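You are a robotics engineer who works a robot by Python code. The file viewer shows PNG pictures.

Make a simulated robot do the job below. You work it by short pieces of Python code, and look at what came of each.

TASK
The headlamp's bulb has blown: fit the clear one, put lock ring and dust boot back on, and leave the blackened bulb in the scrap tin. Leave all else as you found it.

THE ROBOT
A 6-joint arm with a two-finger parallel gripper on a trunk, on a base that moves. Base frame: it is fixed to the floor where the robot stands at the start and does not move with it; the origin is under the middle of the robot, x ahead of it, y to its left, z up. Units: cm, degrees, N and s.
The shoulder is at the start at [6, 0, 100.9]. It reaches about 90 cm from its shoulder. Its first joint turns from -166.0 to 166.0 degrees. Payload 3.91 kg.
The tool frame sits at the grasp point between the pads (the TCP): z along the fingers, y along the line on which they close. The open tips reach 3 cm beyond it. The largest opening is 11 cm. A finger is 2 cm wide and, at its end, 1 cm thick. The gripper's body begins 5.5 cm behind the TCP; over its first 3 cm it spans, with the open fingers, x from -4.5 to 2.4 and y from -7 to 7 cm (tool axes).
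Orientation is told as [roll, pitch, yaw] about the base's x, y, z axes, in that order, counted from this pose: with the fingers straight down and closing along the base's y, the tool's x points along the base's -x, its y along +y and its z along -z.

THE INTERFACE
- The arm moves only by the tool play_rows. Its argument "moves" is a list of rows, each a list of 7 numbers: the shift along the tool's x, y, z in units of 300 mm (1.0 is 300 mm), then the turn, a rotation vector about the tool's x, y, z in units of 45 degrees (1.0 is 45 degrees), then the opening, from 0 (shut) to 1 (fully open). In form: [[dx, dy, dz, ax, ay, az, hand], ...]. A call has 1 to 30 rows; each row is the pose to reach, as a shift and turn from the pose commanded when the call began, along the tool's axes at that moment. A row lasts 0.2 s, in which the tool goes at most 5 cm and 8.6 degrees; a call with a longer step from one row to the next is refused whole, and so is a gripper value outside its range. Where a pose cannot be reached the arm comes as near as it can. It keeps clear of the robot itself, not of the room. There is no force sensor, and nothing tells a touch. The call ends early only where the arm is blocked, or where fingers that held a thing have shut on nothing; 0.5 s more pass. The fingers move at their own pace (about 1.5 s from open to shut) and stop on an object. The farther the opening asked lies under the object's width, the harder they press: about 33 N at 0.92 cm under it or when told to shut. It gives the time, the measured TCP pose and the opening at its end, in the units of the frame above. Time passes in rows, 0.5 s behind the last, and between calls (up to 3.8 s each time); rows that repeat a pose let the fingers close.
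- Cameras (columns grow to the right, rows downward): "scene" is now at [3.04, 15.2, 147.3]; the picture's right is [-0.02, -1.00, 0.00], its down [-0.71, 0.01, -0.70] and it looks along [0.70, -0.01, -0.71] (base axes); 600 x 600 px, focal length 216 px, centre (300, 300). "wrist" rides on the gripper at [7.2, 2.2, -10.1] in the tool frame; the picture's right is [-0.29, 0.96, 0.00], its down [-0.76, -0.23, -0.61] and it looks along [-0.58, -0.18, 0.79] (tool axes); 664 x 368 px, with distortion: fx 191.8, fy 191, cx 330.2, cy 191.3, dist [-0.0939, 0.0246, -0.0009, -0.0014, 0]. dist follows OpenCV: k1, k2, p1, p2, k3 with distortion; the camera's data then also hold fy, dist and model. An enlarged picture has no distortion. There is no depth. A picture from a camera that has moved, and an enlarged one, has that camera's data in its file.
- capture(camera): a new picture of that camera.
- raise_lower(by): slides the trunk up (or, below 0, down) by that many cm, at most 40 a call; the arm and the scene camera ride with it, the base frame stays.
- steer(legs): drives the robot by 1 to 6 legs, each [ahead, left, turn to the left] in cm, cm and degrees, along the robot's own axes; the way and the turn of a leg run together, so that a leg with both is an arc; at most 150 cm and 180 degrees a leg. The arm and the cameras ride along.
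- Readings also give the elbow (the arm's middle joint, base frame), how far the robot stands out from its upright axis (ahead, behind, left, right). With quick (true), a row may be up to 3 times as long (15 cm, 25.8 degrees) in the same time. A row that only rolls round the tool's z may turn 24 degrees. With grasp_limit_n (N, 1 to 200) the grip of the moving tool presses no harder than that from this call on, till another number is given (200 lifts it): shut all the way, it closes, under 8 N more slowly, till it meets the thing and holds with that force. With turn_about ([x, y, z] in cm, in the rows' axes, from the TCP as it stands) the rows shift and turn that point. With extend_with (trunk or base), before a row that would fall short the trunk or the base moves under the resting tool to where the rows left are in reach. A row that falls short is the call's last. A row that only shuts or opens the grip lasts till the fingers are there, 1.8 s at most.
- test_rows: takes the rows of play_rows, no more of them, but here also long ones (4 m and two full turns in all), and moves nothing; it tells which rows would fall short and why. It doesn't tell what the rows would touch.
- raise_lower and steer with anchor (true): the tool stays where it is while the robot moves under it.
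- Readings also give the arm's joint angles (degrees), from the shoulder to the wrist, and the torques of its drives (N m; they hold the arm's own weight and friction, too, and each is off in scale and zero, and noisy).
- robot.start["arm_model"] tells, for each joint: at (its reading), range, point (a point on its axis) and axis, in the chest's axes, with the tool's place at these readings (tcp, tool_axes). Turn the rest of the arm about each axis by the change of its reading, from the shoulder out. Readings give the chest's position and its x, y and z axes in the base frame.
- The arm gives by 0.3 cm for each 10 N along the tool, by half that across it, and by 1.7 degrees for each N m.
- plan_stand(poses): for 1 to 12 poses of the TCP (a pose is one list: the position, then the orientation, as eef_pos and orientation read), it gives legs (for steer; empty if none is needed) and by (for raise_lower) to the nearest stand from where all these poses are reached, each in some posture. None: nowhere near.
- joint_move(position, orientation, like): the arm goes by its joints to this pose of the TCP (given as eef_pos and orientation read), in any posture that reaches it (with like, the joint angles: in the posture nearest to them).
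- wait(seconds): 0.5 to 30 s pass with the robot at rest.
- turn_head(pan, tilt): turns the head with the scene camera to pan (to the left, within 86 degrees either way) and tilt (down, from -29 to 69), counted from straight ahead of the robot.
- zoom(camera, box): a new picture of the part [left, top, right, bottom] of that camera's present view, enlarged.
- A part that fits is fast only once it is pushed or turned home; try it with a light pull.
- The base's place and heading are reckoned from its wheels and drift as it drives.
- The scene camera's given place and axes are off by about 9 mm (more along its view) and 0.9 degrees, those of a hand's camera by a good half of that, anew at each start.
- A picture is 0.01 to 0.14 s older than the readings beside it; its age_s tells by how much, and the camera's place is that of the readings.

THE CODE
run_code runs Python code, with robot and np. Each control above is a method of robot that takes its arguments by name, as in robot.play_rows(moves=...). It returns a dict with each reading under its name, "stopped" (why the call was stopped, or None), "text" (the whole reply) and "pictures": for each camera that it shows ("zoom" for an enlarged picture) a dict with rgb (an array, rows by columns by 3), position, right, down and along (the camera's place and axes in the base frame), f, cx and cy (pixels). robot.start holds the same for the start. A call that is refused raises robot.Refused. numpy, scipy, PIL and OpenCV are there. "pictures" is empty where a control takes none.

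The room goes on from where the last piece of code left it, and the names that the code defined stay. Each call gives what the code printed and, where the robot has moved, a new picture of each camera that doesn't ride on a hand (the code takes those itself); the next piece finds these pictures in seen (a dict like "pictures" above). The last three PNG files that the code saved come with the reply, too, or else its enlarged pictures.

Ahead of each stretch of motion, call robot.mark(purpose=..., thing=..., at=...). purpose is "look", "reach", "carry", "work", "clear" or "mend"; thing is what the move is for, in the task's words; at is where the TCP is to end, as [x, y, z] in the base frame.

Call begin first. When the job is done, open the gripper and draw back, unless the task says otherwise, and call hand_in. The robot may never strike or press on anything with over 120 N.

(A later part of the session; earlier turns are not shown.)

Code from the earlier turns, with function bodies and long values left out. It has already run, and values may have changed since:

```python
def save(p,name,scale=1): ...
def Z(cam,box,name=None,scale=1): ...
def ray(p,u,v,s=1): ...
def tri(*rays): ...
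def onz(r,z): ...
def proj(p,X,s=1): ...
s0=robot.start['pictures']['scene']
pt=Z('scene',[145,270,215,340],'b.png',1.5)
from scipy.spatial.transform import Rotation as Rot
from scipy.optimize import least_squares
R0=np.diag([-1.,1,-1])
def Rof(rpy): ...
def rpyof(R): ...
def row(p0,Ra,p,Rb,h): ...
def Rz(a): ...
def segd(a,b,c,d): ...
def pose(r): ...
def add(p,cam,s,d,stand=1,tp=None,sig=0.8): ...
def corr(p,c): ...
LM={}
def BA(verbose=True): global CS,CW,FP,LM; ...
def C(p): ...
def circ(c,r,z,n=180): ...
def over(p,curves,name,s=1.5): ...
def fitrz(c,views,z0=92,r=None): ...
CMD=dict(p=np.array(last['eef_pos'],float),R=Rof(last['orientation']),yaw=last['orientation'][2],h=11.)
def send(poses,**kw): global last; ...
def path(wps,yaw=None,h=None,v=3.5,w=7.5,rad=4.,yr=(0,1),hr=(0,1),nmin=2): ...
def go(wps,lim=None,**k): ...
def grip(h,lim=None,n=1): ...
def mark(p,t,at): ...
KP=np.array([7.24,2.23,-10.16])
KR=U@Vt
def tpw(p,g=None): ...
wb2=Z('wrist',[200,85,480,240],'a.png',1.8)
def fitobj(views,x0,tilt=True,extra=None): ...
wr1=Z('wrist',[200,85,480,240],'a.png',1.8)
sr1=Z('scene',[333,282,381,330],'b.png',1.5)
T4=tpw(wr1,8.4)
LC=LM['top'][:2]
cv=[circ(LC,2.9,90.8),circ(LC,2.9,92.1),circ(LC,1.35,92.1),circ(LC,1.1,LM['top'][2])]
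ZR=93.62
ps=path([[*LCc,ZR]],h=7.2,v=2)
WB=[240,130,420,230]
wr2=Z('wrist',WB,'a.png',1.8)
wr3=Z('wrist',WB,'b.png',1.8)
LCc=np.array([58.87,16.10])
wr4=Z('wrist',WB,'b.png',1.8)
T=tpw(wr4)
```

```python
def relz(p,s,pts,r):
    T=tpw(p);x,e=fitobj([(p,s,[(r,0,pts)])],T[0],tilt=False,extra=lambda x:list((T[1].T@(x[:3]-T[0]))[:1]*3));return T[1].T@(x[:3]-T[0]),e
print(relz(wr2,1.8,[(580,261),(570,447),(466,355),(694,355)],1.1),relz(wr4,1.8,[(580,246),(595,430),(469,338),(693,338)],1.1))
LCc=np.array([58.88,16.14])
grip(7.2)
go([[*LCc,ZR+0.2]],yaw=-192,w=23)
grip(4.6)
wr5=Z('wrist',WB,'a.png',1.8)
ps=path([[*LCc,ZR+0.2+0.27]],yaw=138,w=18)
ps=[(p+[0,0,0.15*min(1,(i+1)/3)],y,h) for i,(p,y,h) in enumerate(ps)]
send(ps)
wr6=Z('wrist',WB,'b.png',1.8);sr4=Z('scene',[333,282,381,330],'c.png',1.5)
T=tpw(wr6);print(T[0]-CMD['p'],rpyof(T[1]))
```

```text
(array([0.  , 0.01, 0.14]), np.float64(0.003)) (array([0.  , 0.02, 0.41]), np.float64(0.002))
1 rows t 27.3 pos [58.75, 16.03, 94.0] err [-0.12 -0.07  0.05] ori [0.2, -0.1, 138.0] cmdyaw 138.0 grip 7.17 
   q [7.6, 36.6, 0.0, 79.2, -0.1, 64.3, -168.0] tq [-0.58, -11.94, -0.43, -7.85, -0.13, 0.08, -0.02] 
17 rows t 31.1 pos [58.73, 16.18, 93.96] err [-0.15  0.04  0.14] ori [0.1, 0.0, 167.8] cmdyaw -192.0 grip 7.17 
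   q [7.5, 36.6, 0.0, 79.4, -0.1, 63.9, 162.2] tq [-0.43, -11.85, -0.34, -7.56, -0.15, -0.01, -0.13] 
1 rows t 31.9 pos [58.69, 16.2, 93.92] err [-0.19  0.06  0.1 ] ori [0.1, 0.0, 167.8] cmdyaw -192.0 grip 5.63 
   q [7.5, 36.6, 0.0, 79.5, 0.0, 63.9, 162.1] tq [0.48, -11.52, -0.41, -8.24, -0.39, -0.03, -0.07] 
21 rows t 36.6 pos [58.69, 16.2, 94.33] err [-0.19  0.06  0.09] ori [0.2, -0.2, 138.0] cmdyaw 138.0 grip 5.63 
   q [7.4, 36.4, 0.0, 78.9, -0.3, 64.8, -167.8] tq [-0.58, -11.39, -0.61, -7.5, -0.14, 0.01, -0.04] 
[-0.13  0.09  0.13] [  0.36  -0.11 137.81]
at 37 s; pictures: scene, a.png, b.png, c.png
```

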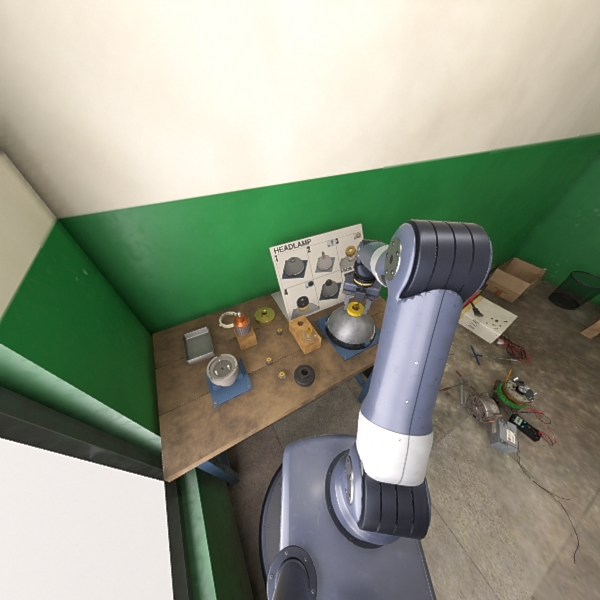

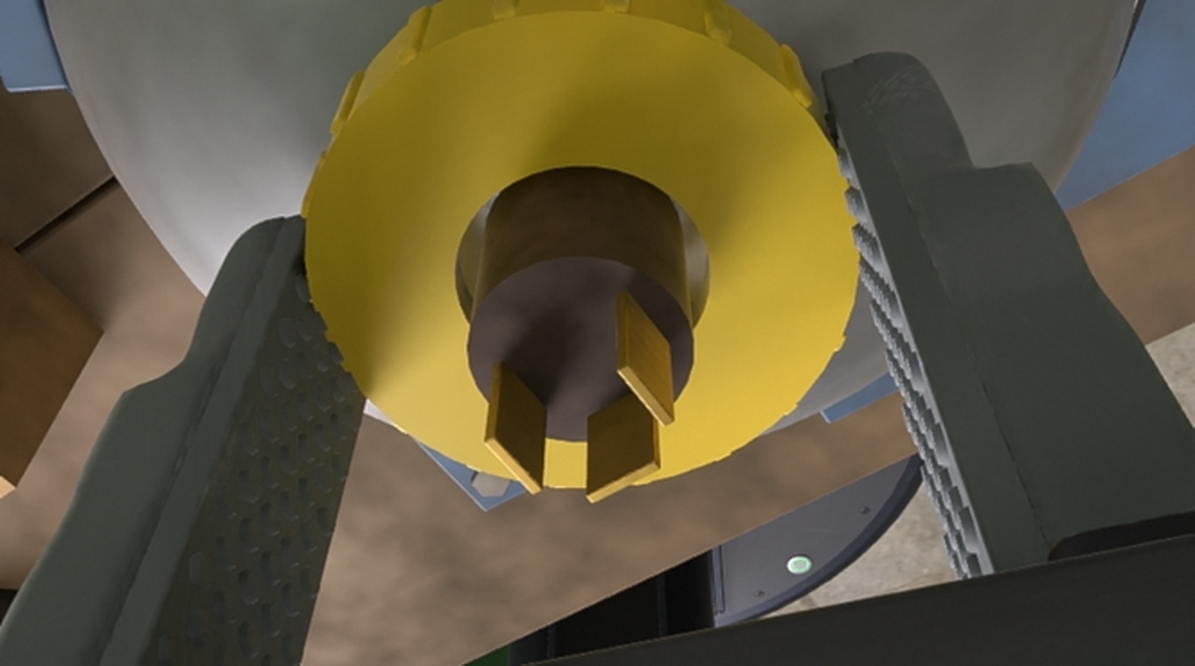

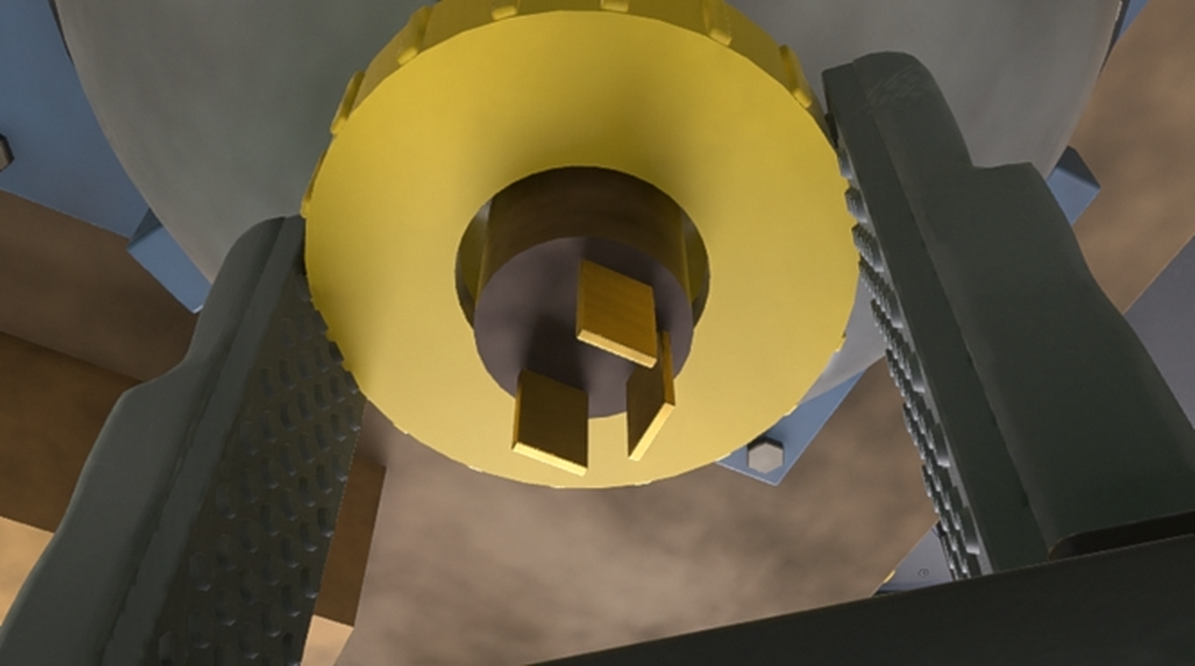

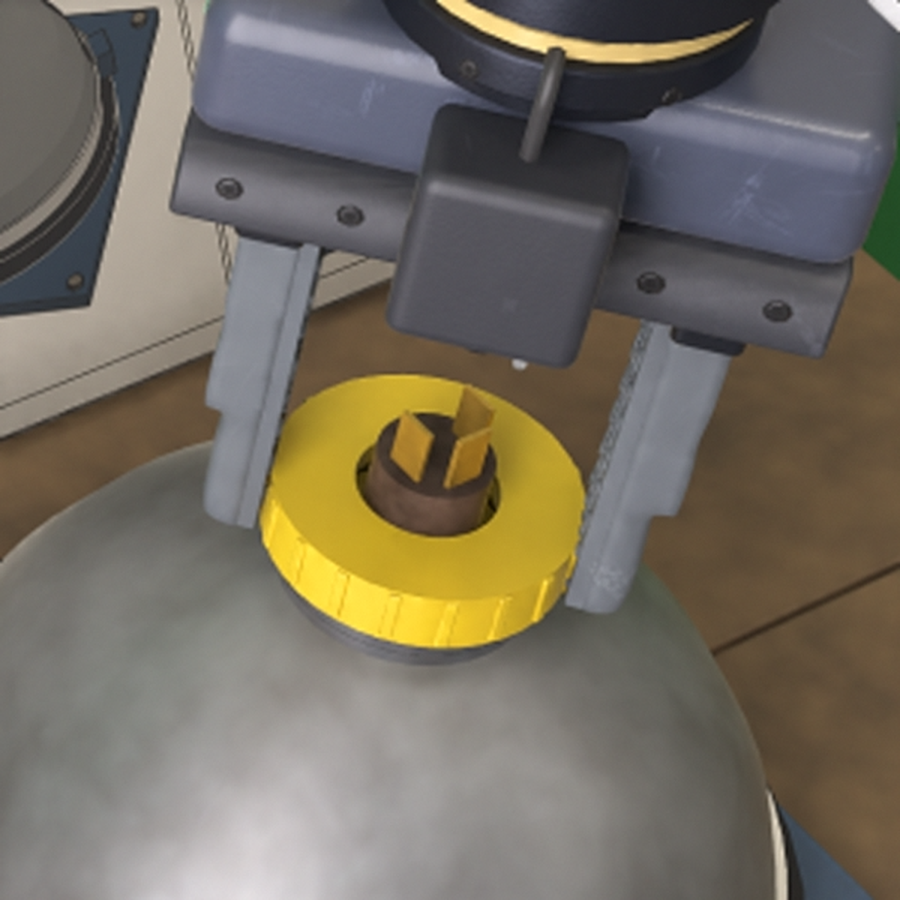

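```python
print(relz(wr5,1.8,[(582,257),(570,441),(468,349),(694,349)],1.1),relz(wr6,1.8,[(583,236),(600,417),(474,327),(693,327)],1.1))
RP=np.array([48.6,30.8])
mark('carry','lock ring',[*RP,82.9])
z0=CMD['p'][2]
send([([*LCc,z0+d],138,4.6) for d in (0.15,0.4,0.8,1.5,2.5,3.6,4.4,4.8)])
wr7=Z('wrist',[200,85,480,240],'a.png',1.8);sr5=Z('scene',[333,282,381,330],'c.png',1.5)
```

```text
(array([-0.  ,  0.02,  0.22]), np.float64(0.002)) (array([-0.  ,  0.04,  0.6 ]), np.float64(0.006))
8 rows t 38.5 pos [58.8, 16.19, 99.21] err [-0.08  0.05  0.17] ori [0.2, -0.2, 137.9] cmdyaw 138 grip 5.63 
   q [7.4, 32.9, 0.0, 75.3, -0.3, 71.9, -167.7] tq [-0.2, -11.09, -0.46, -8.61, -0.13, 0.11, -0.1]
at 39 s; pictures: scene, a.png, c.png
```

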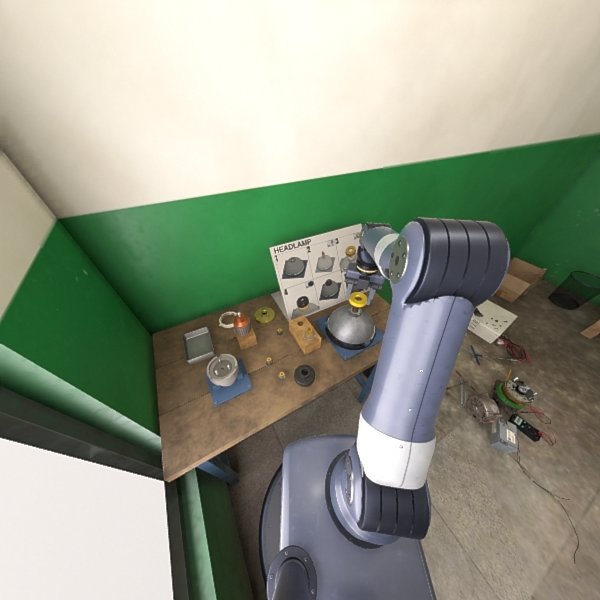

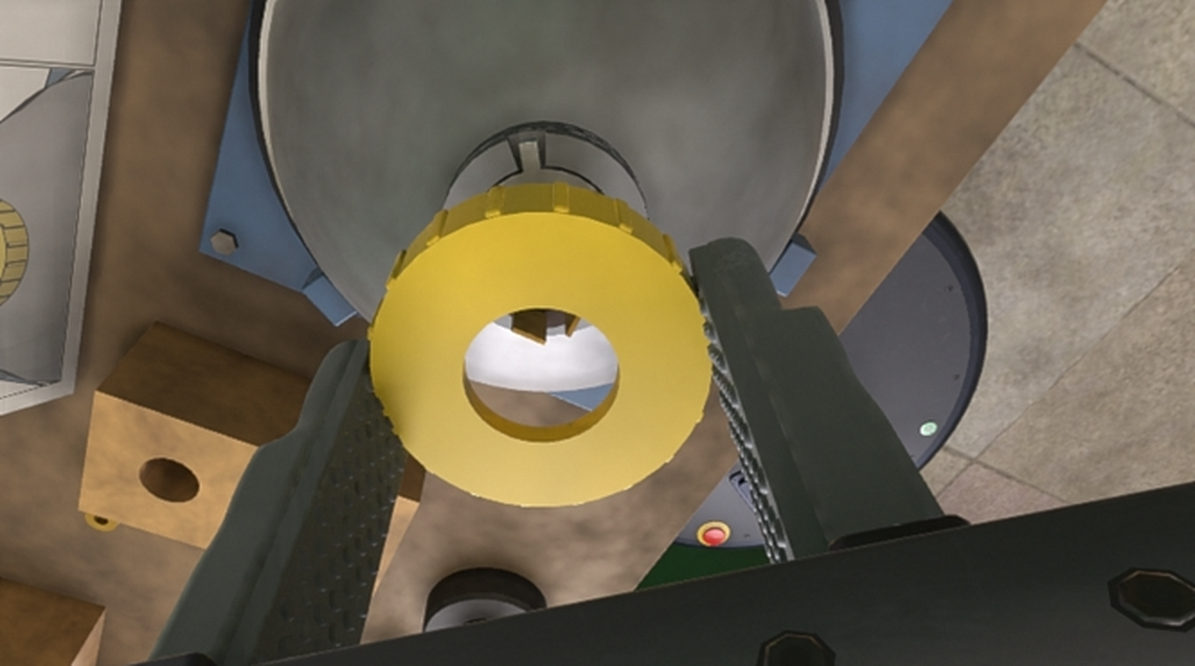

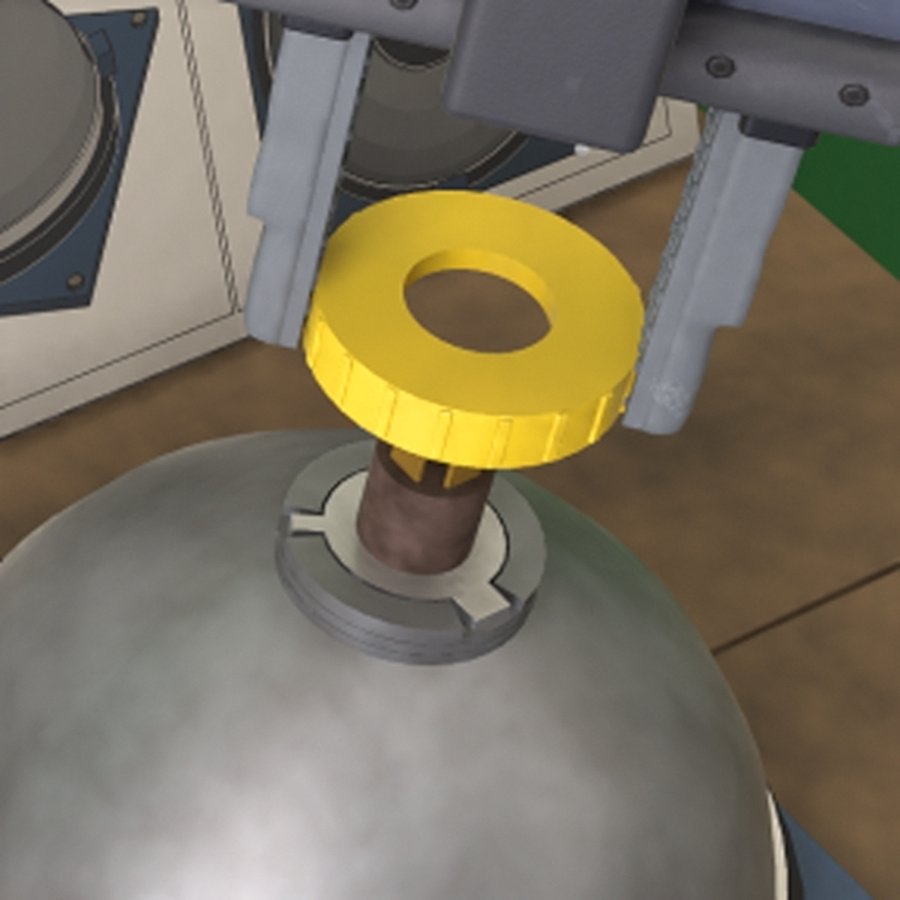

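```python
go([[*RP,98],[*RP,84.0]],yaw=88,yr=(0,0.75),rad=7,v=3.2)
go([[*RP,82.9]],v=0.7)
wr8=Z('wrist',[200,85,480,240],'a.png',1.8);sr6=Z('scene',[295,335,345,385],'c.png',1.5)
T=tpw(wr8);print(T[0],T[0]-CMD['p'],rpyof(T[1]))
```

```text
12 rows t 41.3 pos [48.44, 30.64, 84.25] err [-0.16 -0.16  0.25] ori [0.1, 0.2, 88.2] cmdyaw 88.0 grip 5.63 
   q [-5.7, 30.5, 0.0, 114.1, -0.4, 35.3, -104.7] tq [-0.27, -8.75, -0.36, -4.91, -0.17, 0.12, -0.03] 
2 rows t 42.0 pos [48.39, 30.71, 83.07] err [-0.21 -0.09  0.17] ori [0.2, 0.2, 88.2] cmdyaw 88.0 grip 5.63 
   q [-5.9, 32.3, 0.0, 114.3, -0.4, 33.5, -104.5] tq [-0.45, -9.28, -0.4, -4.55, -0.12, 0.04, -0.09] 
[48.58 30.97 82.93] [-0.02  0.17  0.03] [ 0.19  0.23 88.01]
at 42 s; pictures: scene, a.png, c.png
```

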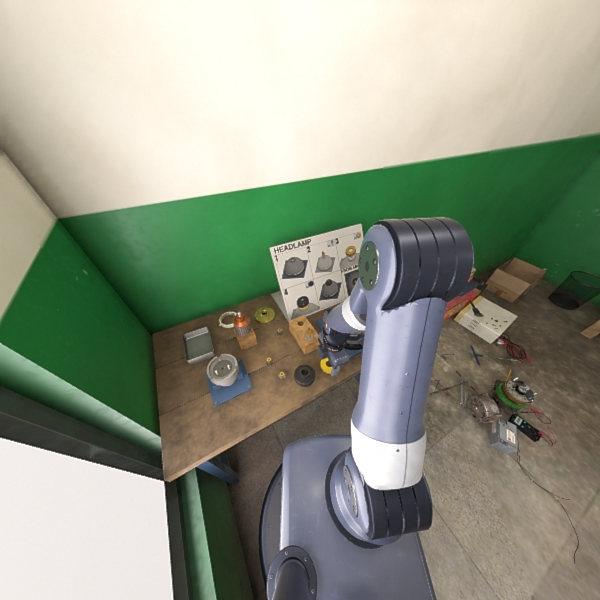

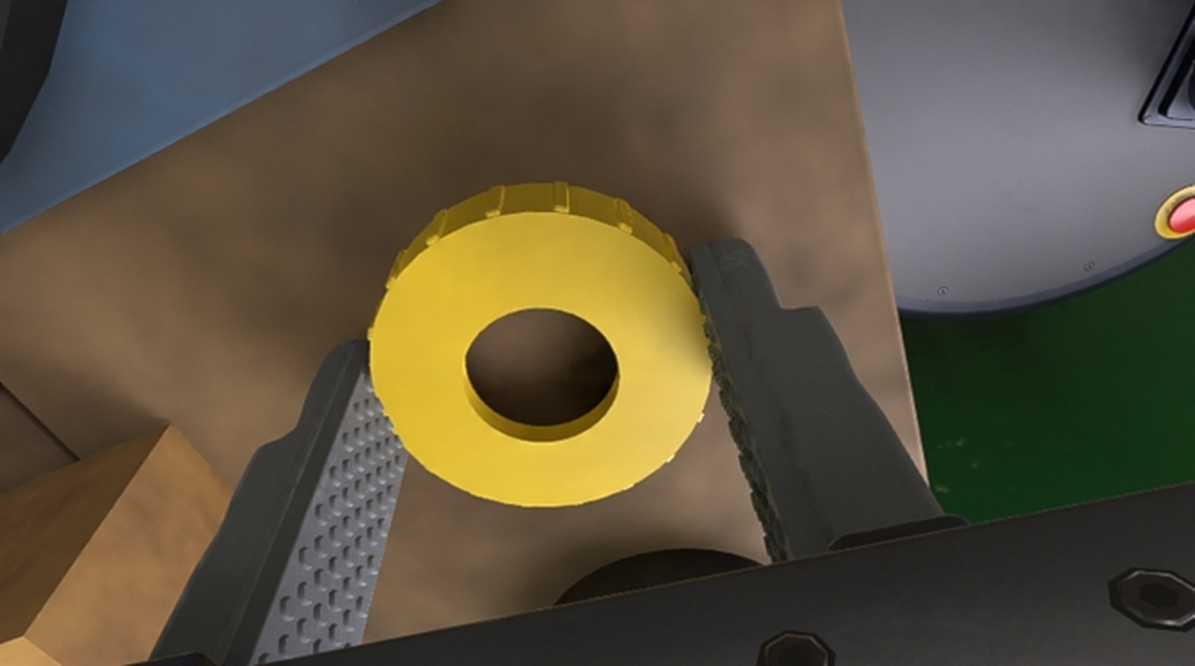

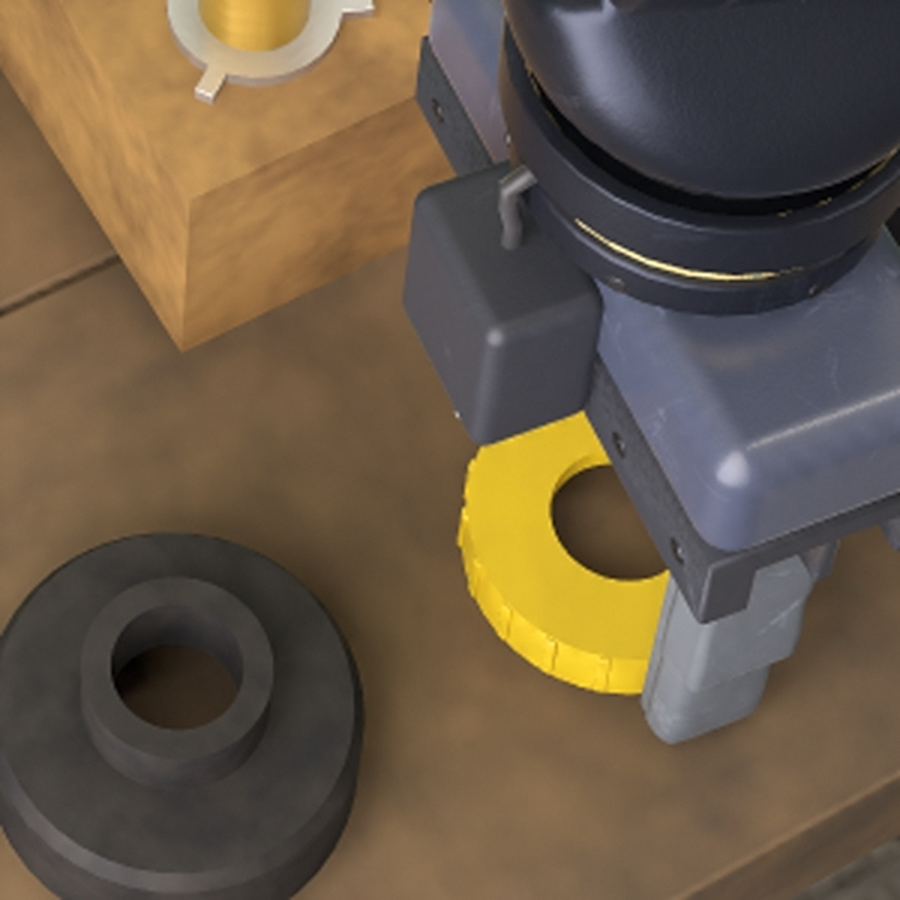

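```python
mark('clear','lock ring',[*RP,90])
grip(7.2)
wr9=Z('wrist',[200,85,480,240],'b.png',1.8)
mark('reach','blackened bulb',[*LCc,94.75])
go([[*RP,99.5],[*LCc,101.5],[*LCc,97]],yaw=5.3,h=4.6,yr=(0.15,0.9),hr=(0.2,0.7),rad=[8,3],v=3.5)
wo1=Z('wrist',[250,105,410,194],'a.png',1.8);so1=Z('scene',[333,282,381,330],'c.png',1.5)
T=tpw(wo1);print(T[0],T[0]-CMD['p'],rpyof(T[1]))
```

```text
1 rows t 42.8 pos [48.39, 30.7, 83.11] err [-0.21 -0.1   0.21] ori [0.2, 0.2, 88.2] cmdyaw 88.0 grip 7.27 
   q [-5.9, 32.2, 0.0, 114.3, -0.4, 33.5, -104.5] tq [-0.03, -8.8, -0.43, -4.58, -0.11, 0.07, -0.07] 
17 rows t 46.5 pos [58.76, 16.13, 97.09] err [-0.12 -0.01  0.09] ori [0.2, 0.0, 5.2] cmdyaw 5.3 grip 4.71 
   q [7.5, 34.4, 0.0, 77.0, 0.1, 68.7, -35.4] tq [-0.06, -11.8, -0.52, -7.99, -0.08, 0.03, -0.09] 
[59.02 16.1  96.98] [ 0.14 -0.04 -0.02] [0.2  0.   5.11]
at 47 s; pictures: scene, b.png, a.png, c.png
```

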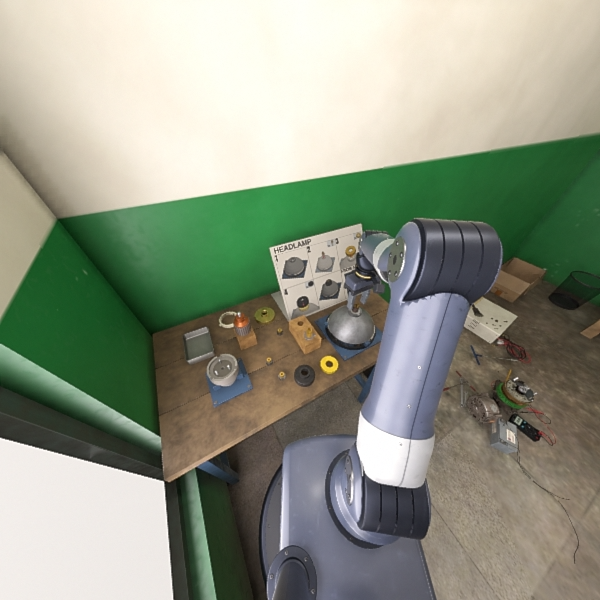

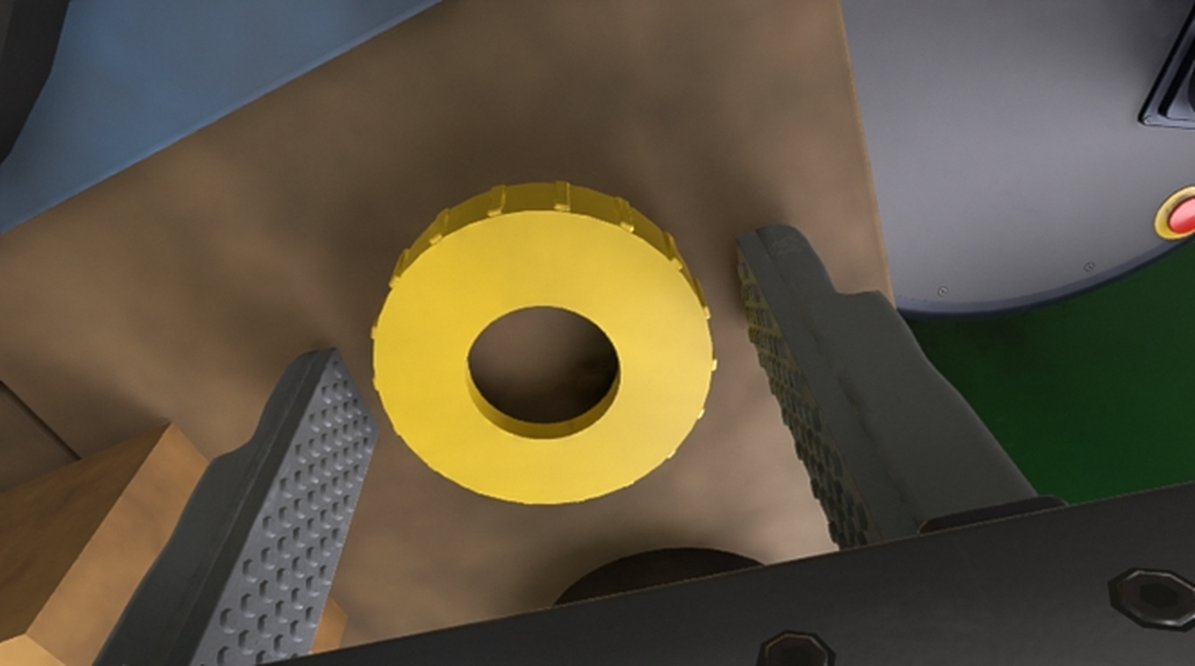

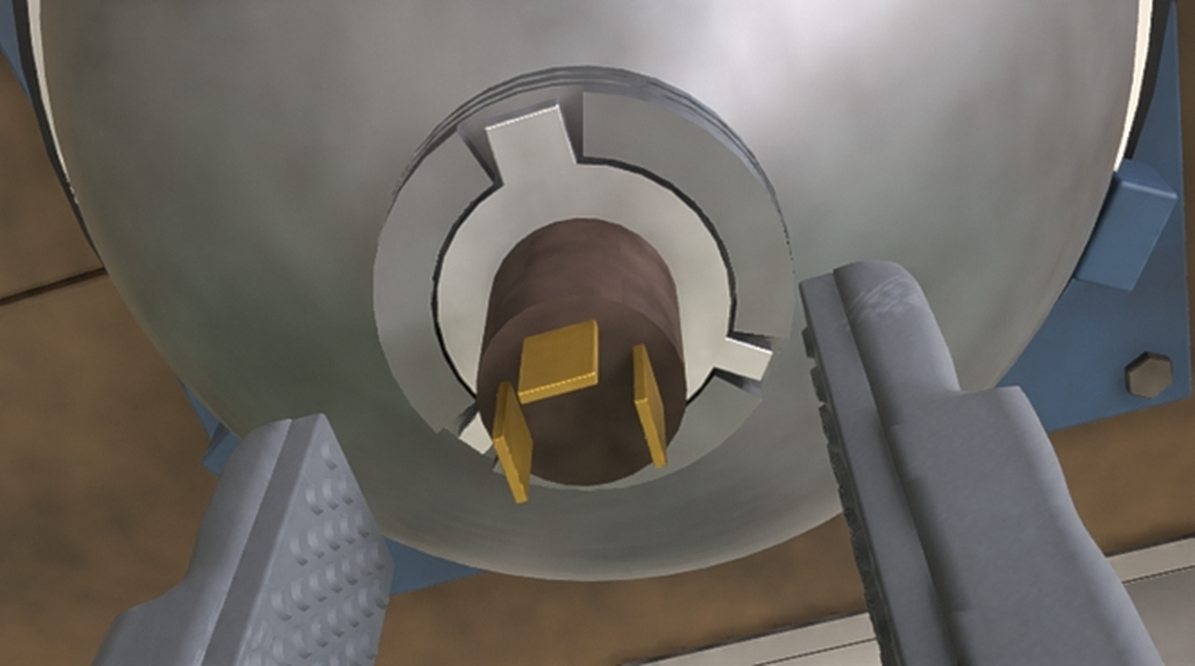

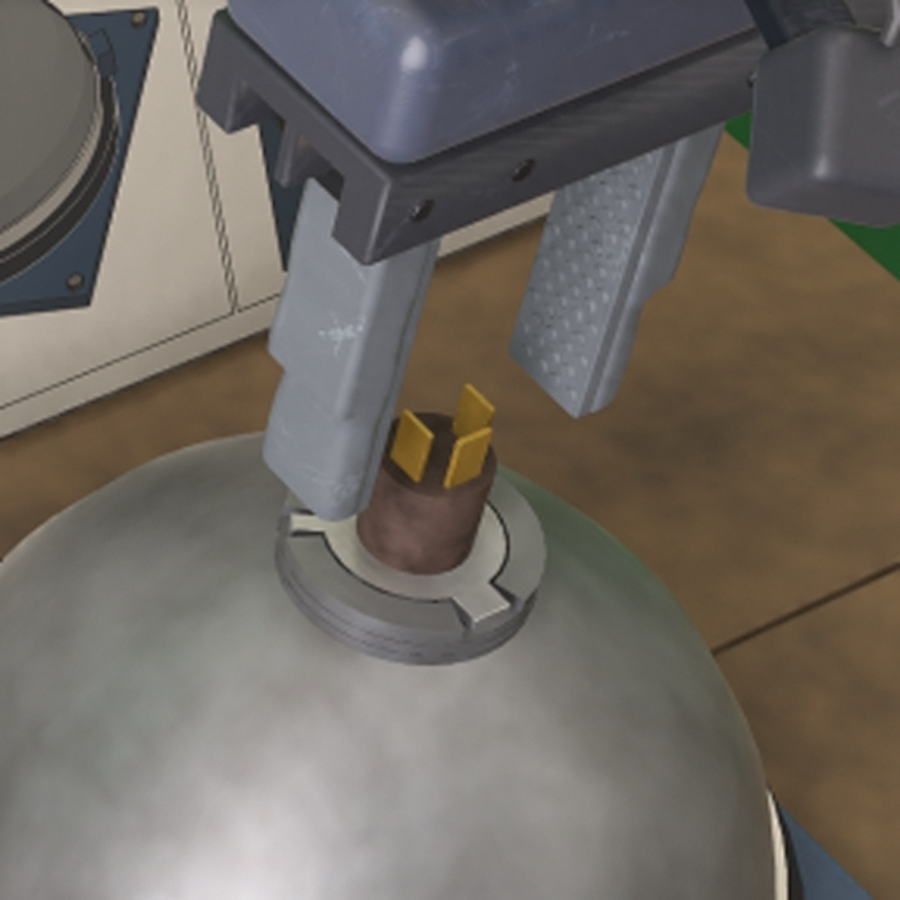

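```python
def asT(p):
    """picture expressed in an upright frame at the TCP (axes as base at yaw 0)"""
    q=dict(p);q['position']=R0@KP;q['right'],q['down'],q['along']=(R0@KR).T;return q
q=C(asT(wo1))
tabs1=dict(wa=(486,129),wb=(558,105),la=(773,352),lb=(759,380),ra=(458,436),rb=(483,454))
for zf in (-5.4,-5.55,-5.7):
    Pn={k:onz(ray(q,*v,1.8),zf)[:2] for k,v in tabs1.items()}
    s=least_squares(lambda x:[np.linalg.norm(v-x[:2])-x[2] for v in Pn.values()],[0,0,2.3])
    print(zf,s.x,{k:round(float(np.degrees(np.arctan2(*(v-s.x[:2])[::-1]))),1) for k,v in Pn.items()})
print(fitobj([(asT(wo1),1.8,[(1.1,0,[(580,296),(477,388),(687,392),(585,485)]),(1.1,-2.15,[(585,219),(530,233),(640,236)])])],[0,0,-3.4],tilt=False))
print(fitobj([(asT(wo1),1.8,[(1.1,0,[(580,296),(477,388),(687,392),(585,485)])])],[0,0,-3.4],tilt=False,extra=lambda x:[(x[2]+3.38)*3]))
for pts in ([(474,619),(510,605),(291,514),(290,529)],):
    for u,v in pts:
        X=onz(ray(C(so1),u,v,1.5),91.5)[:2]-LC;print(np.linalg.norm(X).round(2),np.degrees(np.arctan2(X[1],X[0])).round(1))
print('neck top',fitrz(LC,[(sr5,1.5,[(400,628),(545,545),(283,510),(330,452),(310,580)])]))
```

```text
-5.4 [-0.24  0.05  2.29] {'wa': -169.9, 'wb': 169.7, 'la': 59.8, 'lb': 50.1, 'ra': -59.5, 'rb': -49.8}
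-5.55 [-0.18  0.02  2.31] {'wa': -169.9, 'wb': 169.7, 'la': 59.8, 'lb': 50.1, 'ra': -59.5, 'rb': -49.8}
-5.7 [-0.11  0.    2.34] {'wa': -169.9, 'wb': 169.7, 'la': 59.8, 'lb': 50.1, 'ra': -59.5, 'rb': -49.8}
(array([-0.12,  0.02, -3.52, -0.  , -0.  ]), np.float64(0.007))
(array([-0.19,  0.05, -3.38,  0.  ,  0.  ]), np.float64(0.005))
2.28 175.3
2.33 -164.3
2.3 55.5
2.33 65.2
neck top (array([ 2.46, 91.45]), np.float64(0.006))
at 47 s; pictures: none, as the robot has not moved
```

```python
LB=np.array([58.76,16.16])
send(path([[*LB,94.8]],h=3.4,v=1.5))
grip(0,lim=20,n=2)
WB2=[245,112,415,207]
wo2=Z('wrist',WB2,'a.png',1.8)
mark('carry','blackened bulb',[73,70,86])
send([([*LB,94.8+d],5.3,0) for d in (0.2,0.6,1.3,2.3,3.5,4.7,5.7,6.3)])
wo3=Z('wrist',[230,90,430,201],'b.png',1.8);so2=Z('scene',[333,277,381,325],'c.png',1.5)
```

```text
2 rows t 47.3 pos [58.67, 16.16, 94.93] err [-0.09  0.    0.13] ori [0.2, 0.0, 5.2] cmdyaw 5.3 grip 3.41 
   q [7.6, 35.8, 0.0, 78.8, 0.1, 65.4, -35.5] tq [-0.33, -11.74, -0.41, -7.73, -0.13, 0.02, -0.07] 
2 rows t 48.5 pos [58.67, 16.19, 94.97] err [-0.09  0.03  0.17] ori [0.1, 0.2, 5.2] cmdyaw 5.3 grip 2.1 
   q [7.5, 35.8, 0.0, 78.7, 0.0, 65.7, -35.4] tq [-0.07, -11.73, -0.44, -8.36, -0.12, 0.11, -0.09] 
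8 rows t 50.5 pos [58.69, 16.11, 101.29] err [-0.07 -0.05  0.19] ori [0.1, 0.2, 5.2] cmdyaw 5.3 grip 2.1 
   q [7.6, 31.6, 0.0, 73.5, 0.0, 75.1, -35.4] tq [-0.63, -11.27, -0.42, -8.91, -0.11, 0.13, -0.04]
at 50 s; pictures: scene, a.png, b.png, c.png
```

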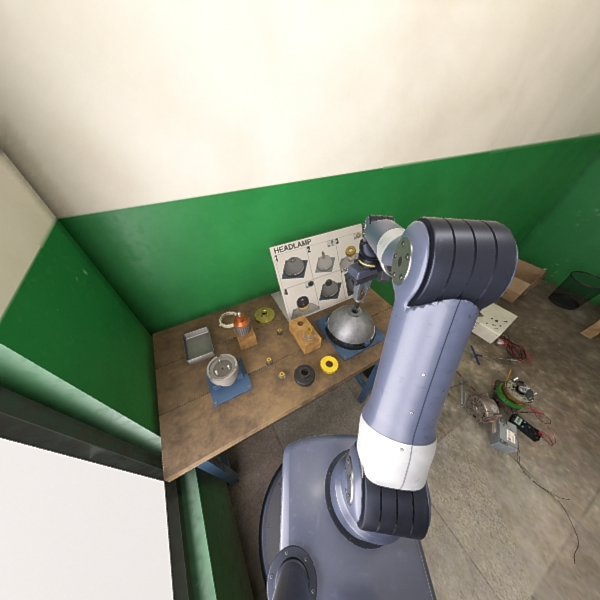

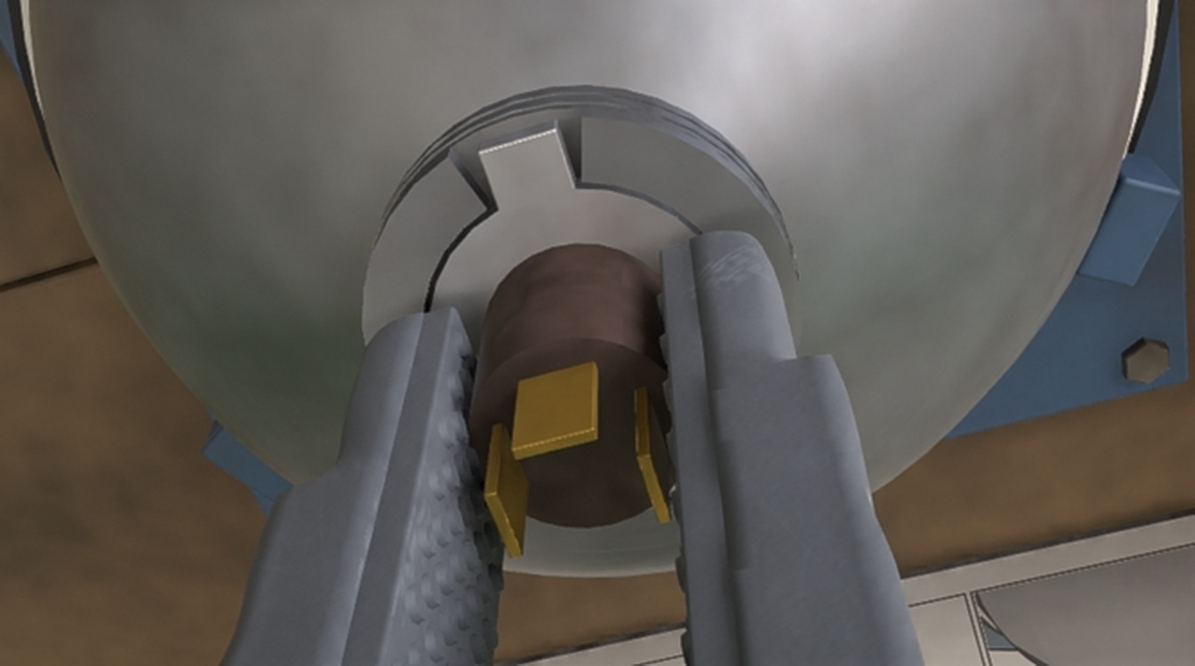

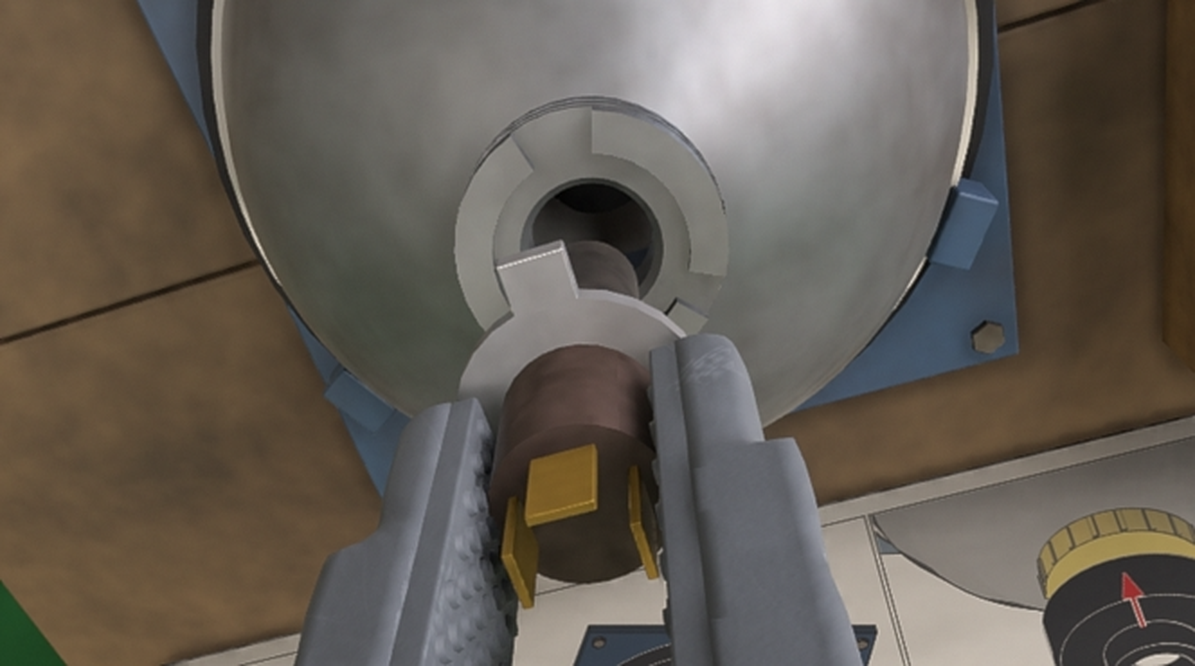

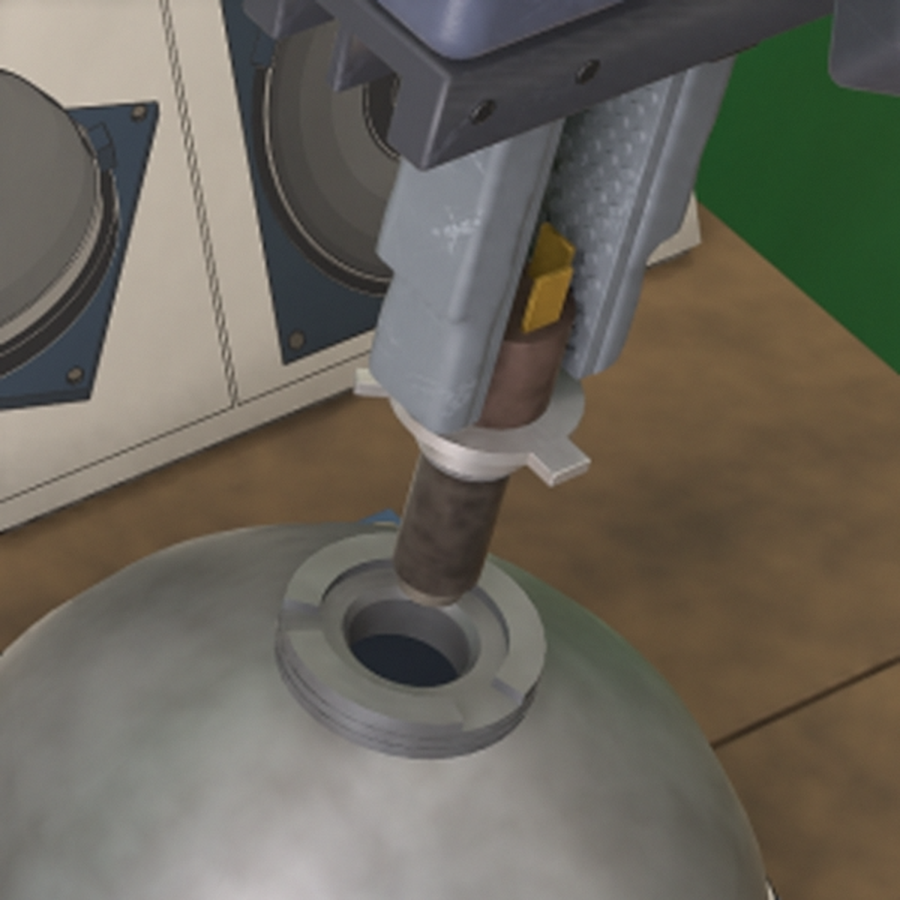

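```python
st=Z('scene',[175,300,275,400],'a.png',1.6)
cv=[circ(LC,0.8,93.3),circ(LC,1.1,97.0),circ(LC,1.69,97.8),circ(LC,2.46,91.45),circ(LC,1.2,91.25),circ(LC,0.5,92.9)]
over(so2,cv,'b.png')
over(wo3,cv,'c.png',1.8)
```

```text
at 50 s; pictures: a.png, b.png, c.png
```

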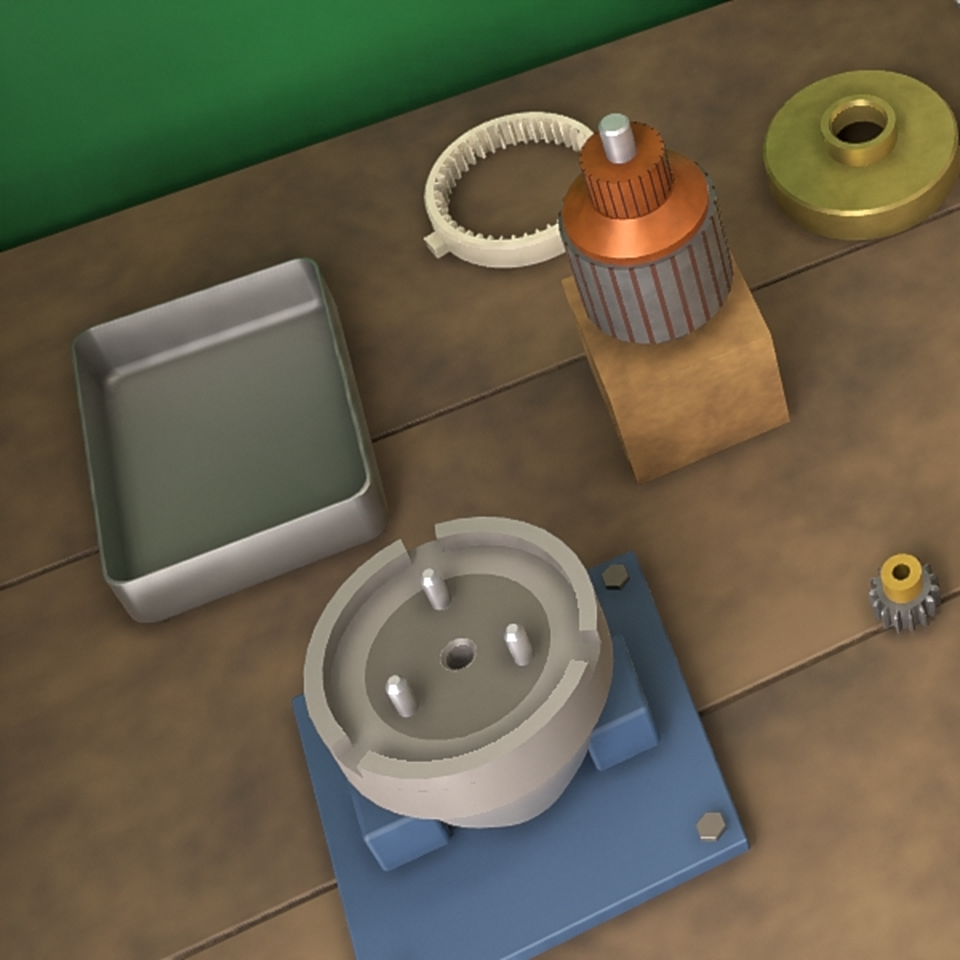

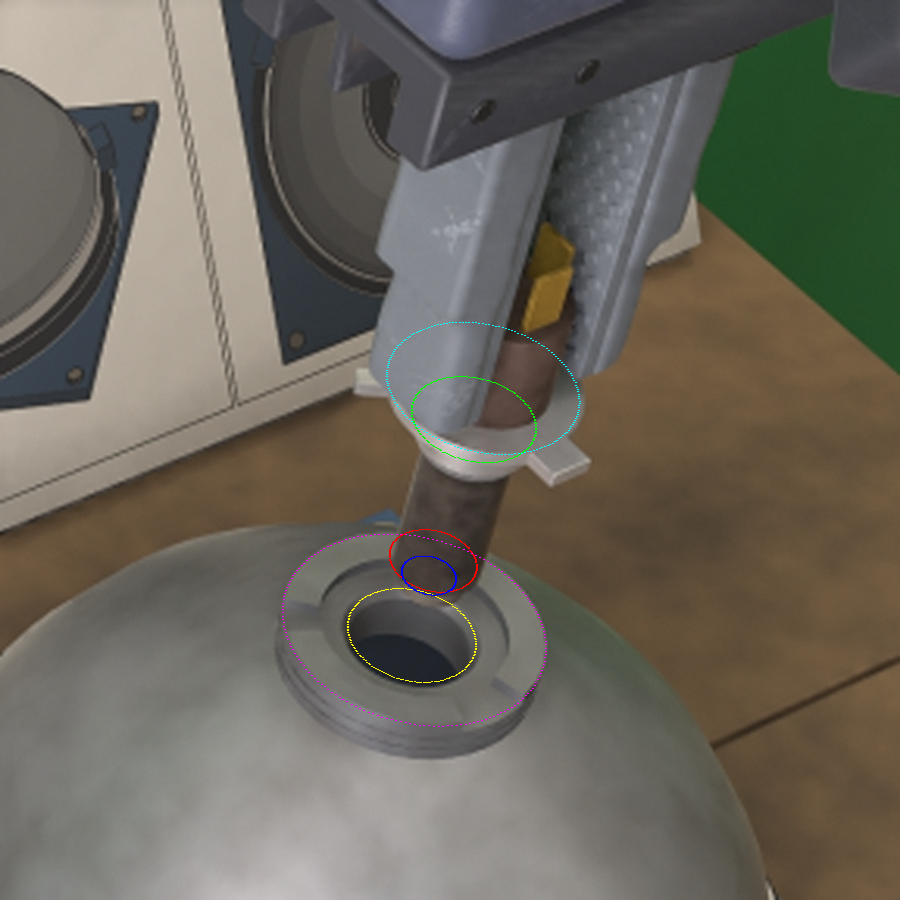

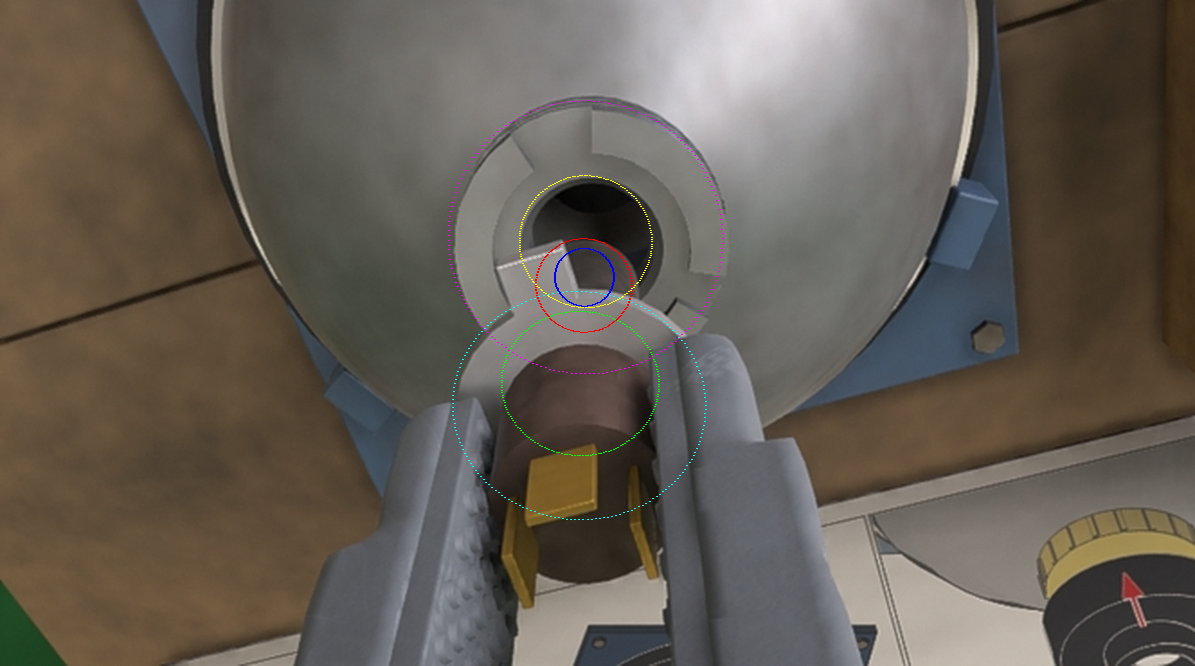

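```python
def r0(p,u,v,s):
    o,d=ray(C(p),u,v,s);return Rz(0.06)@(o-[-0.03,0.21,0]),Rz(0.06)@d
for n,a,b in [('tinFL',(240,163),(78,335)),('tinFR',(485,157),(312,259)),('tinNL',(109,392),(112,581)),('tinNR',(376,386),(366,488)),('shaft',(621,42),(614,122)),('pinF',(238,432),(429,573)),('pinL',(134,514),(394,680)),('hole',(238,523),(458,654)),('notch',(294,398),(435,524)),('notch2',(63,581),(358,771)),('blk',(664,478),(640,480)),('blk2',(847,468),(789,421))]:
    print(n,*tri(r0(pt,*a,1.5),ray(C(st),*b,1.6)))
for n,a in [('floorFL',(110,380)),('floorFR',(322,303)),('botNL',(140,621)),('botNR',(385,528)),('back',(0,250)),('back',(730,2))]: print(n,onz(ray(C(st),*a,1.6),80.2))
sc=robot.capture(camera='scene')['pictures']['scene']
print('board TL',tri(r0(s0,238.7,227.5,1),ray(C(sc),269.5,247)), 'TR',tri(r0(s0,332.5,298,1),ray(C(sc),367,290)))
```

```text
tinFL [78.44 74.85 83.23] [0.03200419487823344, 0.03200419487824164]
tinFR [78.73 66.34 83.29] [0.032660369456833684, 0.03266036945686071]
tinNL [67.21 74.33 82.98] [0.014936047859965941, 0.014936047859952]
tinNR [67.59 65.87 82.94] [0.020938692983539564, 0.020938692983514907]
shaft [69.35 54.28 95.74] [0.021393657525712546, 0.021393657525670573]
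pinF [58.43 63.33 90.14] [0.005486686992716954, 0.00548668699270411]
pinL [55.26 64.82 90.13] [0.0009246449436209013, 0.0009246449436375139]
hole [56.41 63.17 88.48] [0.014090629719888921, 0.014090629719881512]
notch [60.66 63.01 89.32] [0.012534559054865701, 0.012534559054870565]
notch2 [53.36 66.29 89.35] [0.08796731500755288, 0.08796731500755343]
blk [66.05 56.89 80.18] [0.014450500799456551, 0.014450500799499798]
blk2 [66.55 51.06 80.08] [0.03473251419786123, 0.03473251419786913]
floorFL [78.43 74.73 80.2 ]
floorFR [79.08 66.77 80.2 ]
botNL [67.21 74.33 80.2 ]
botNR [67.67 65.9  80.2 ]
back [86.91 78.48 80.2 ]
back [89.59 47.48 80.2 ]
board TL (array([ 85.7 ,  37.86, 106.7 ]), [0.12332301454451393, 0.1233230145444865]) TR (array([72.84, -2.22, 81.14]), [1.4445930666585824, 1.4445930666585807])
at 50 s; pictures: none, as the robot has not moved
```

```python
def pathR(wps,rpy,h=None,v=3.5,w=7.5,rad=4.,yr=(0,1),hr=(0,1)):
    Ra,Rb=CMD['R'],Rof(rpy);rv=Rot.from_matrix(Ra.T@Rb).as_rotvec(degrees=True);ang=np.linalg.norm(rv)
    ps=path(wps,yaw=CMD['yaw']+ang,h=h,v=v,w=w,rad=rad,yr=yr,hr=hr)
    out=[(p,rpyof(Ra@Rot.from_rotvec(rv*(y-CMD['yaw'])/max(ang,1e-9),degrees=True).as_matrix()),hh) for p,y,hh in ps]
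    out[-1]=(out[-1][0],np.array(rpy,float),out[-1][2]);return out
def box(x,y,z,n=5): return np.stack(np.meshgrid(np.linspace(*x,n),np.linspace(*y,n+2),np.linspace(*z,n)),-1).reshape(-1,3)
cam=box((-1.9,1.9),(-1.9,1.9),(-3,0.8))@KR.T+KP
GP={'body':box((-2.7,2.7),(-7,7),(-12,-5.5)),'box':box((-6,-2.4),(-2,2),(-12,-7.5)),'cam':cam,'wrist':box((-4.5,4.5),(-5,5),(-25,-12)),'fing':box((-1,1),(-3.6,3.6),(-5.5,2.9))}
BULB=box((-1,1),(-1,1),(3,8.7))
CYL={'housing':(56.4,63.2,4.5,90.2),'arm':(69.35,54.3,3,92.5),'shaft':(69.35,54.3,1.5,95.8),'neck':(58.7,16.15,3,91.5),'spare':(59,33.7,2.3,89.1)}
def clear(ps,bulb=True):
    out={}
    for p,o,h in ps:
        R=Rof(o if np.ndim(o) else [0,0,o])
        for g,P in list(GP.items())+([('bulb',BULB)] if bulb else []):
            W=P@R.T+p
            for c,(x,y,r,zt) in CYL.items():
                d=np.hypot(np.maximum(np.hypot(W[:,0]-x,W[:,1]-y)-r,0),np.maximum(W[:,2]-zt,0)).min()
                if d<out.get(c,(99,))[0]: out[c]=(round(float(d),1),g)
    return out
OT=[0,-48,-2];RT=Rof(OT);print(RT[:,2])
TIP=np.array([77.2,71.0,81.0]);PT=TIP-8.5*RT[:,2];print(PT)
ps=pathR([[58.9,18,104],[63,60,104],[PT[0]-1,PT[1],99],PT+[0,0,3.5]],OT,rad=[2.5,10,6],yr=(0.15,0.85),v=4.2)
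print(len(ps),clear(ps),clear([(PT,OT,2)]))
rows=[row(CMD['p'],CMD['R'],p,Rof(o),0) for p,o,h in ps+[(PT,OT,0)]]
print(robot.test_rows(moves=[[float(v) for v in r] for r in rows])['text'])
```

```text
[ 0.74 -0.03 -0.67]
[70.89 71.22 86.69]
19 {'housing': (3.9, 'body'), 'arm': (3.3, 'bulb'), 'shaft': (0.9, 'bulb'), 'neck': (1.7, 'bulb'), 'spare': (6.1, 'bulb')} {'housing': (1.2, 'wrist'), 'arm': (7.1, 'body'), 'shaft': (8.6, 'body'), 'neck': (45.5, 'body'), 'spare': (28.7, 'body')}
every row is in reach
at 50 s; pictures: scene
```

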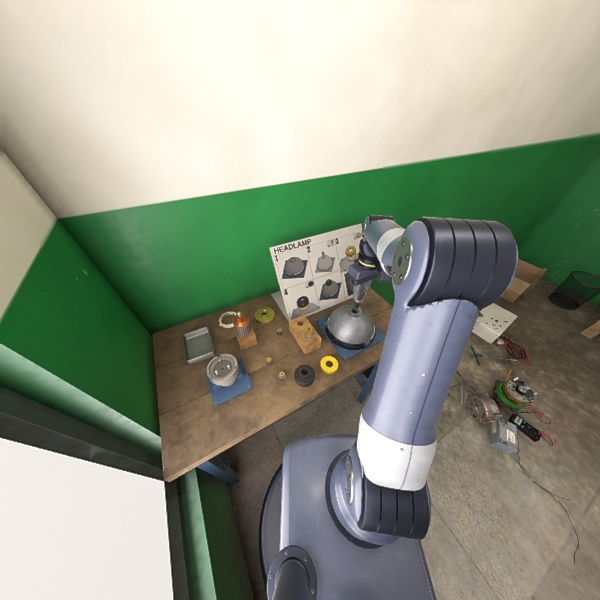

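```python
OT=[0,-45,-2];RT=Rof(OT)
TIP=np.array([77.1,71.0,81.0]);PT=TIP-8.5*RT[:,2];print(PT)
ps=pathR([[58.8,17.5,105],[58,60,105.5],[PT[0]-1.5,PT[1],99],PT+[0,0,3.5]],OT,rad=[3,10,6],yr=(0.15,0.85),v=4.0)
print(len(ps),clear(ps),clear([(PT,OT,2)]))
mark('carry','blackened bulb',PT)
send(ps)
wt1=Z('wrist',[130,20,530,242],'a.png',1.8);st1=Z('scene',[165,300,265,400],'c.png',1.5)
```

```text
[71.09 71.21 87.01]
20 {'housing': (4.6, 'body'), 'arm': (5.9, 'bulb'), 'shaft': (4.5, 'bulb'), 'neck': (1.8, 'bulb'), 'spare': (7.3, 'bulb')} {'housing': (2.1, 'wrist'), 'arm': (7.0, 'body'), 'shaft': (8.5, 'body'), 'neck': (45.5, 'body'), 'spare': (28.8, 'body')}
20 rows t 55.2 pos [71.17, 71.32, 90.46] err [ 0.08  0.11 -0.05] ori [-0.2, -45.0, -1.8] cmdyaw -2.0 grip 2.1 
   q [-61.1, 48.2, 0.0, 78.2, -61.6, 31.5, 88.6] tq [-0.45, -13.93, -0.49, -7.84, -0.39, 0.06, -0.11]
at 55 s; pictures: scene, a.png, c.png
```

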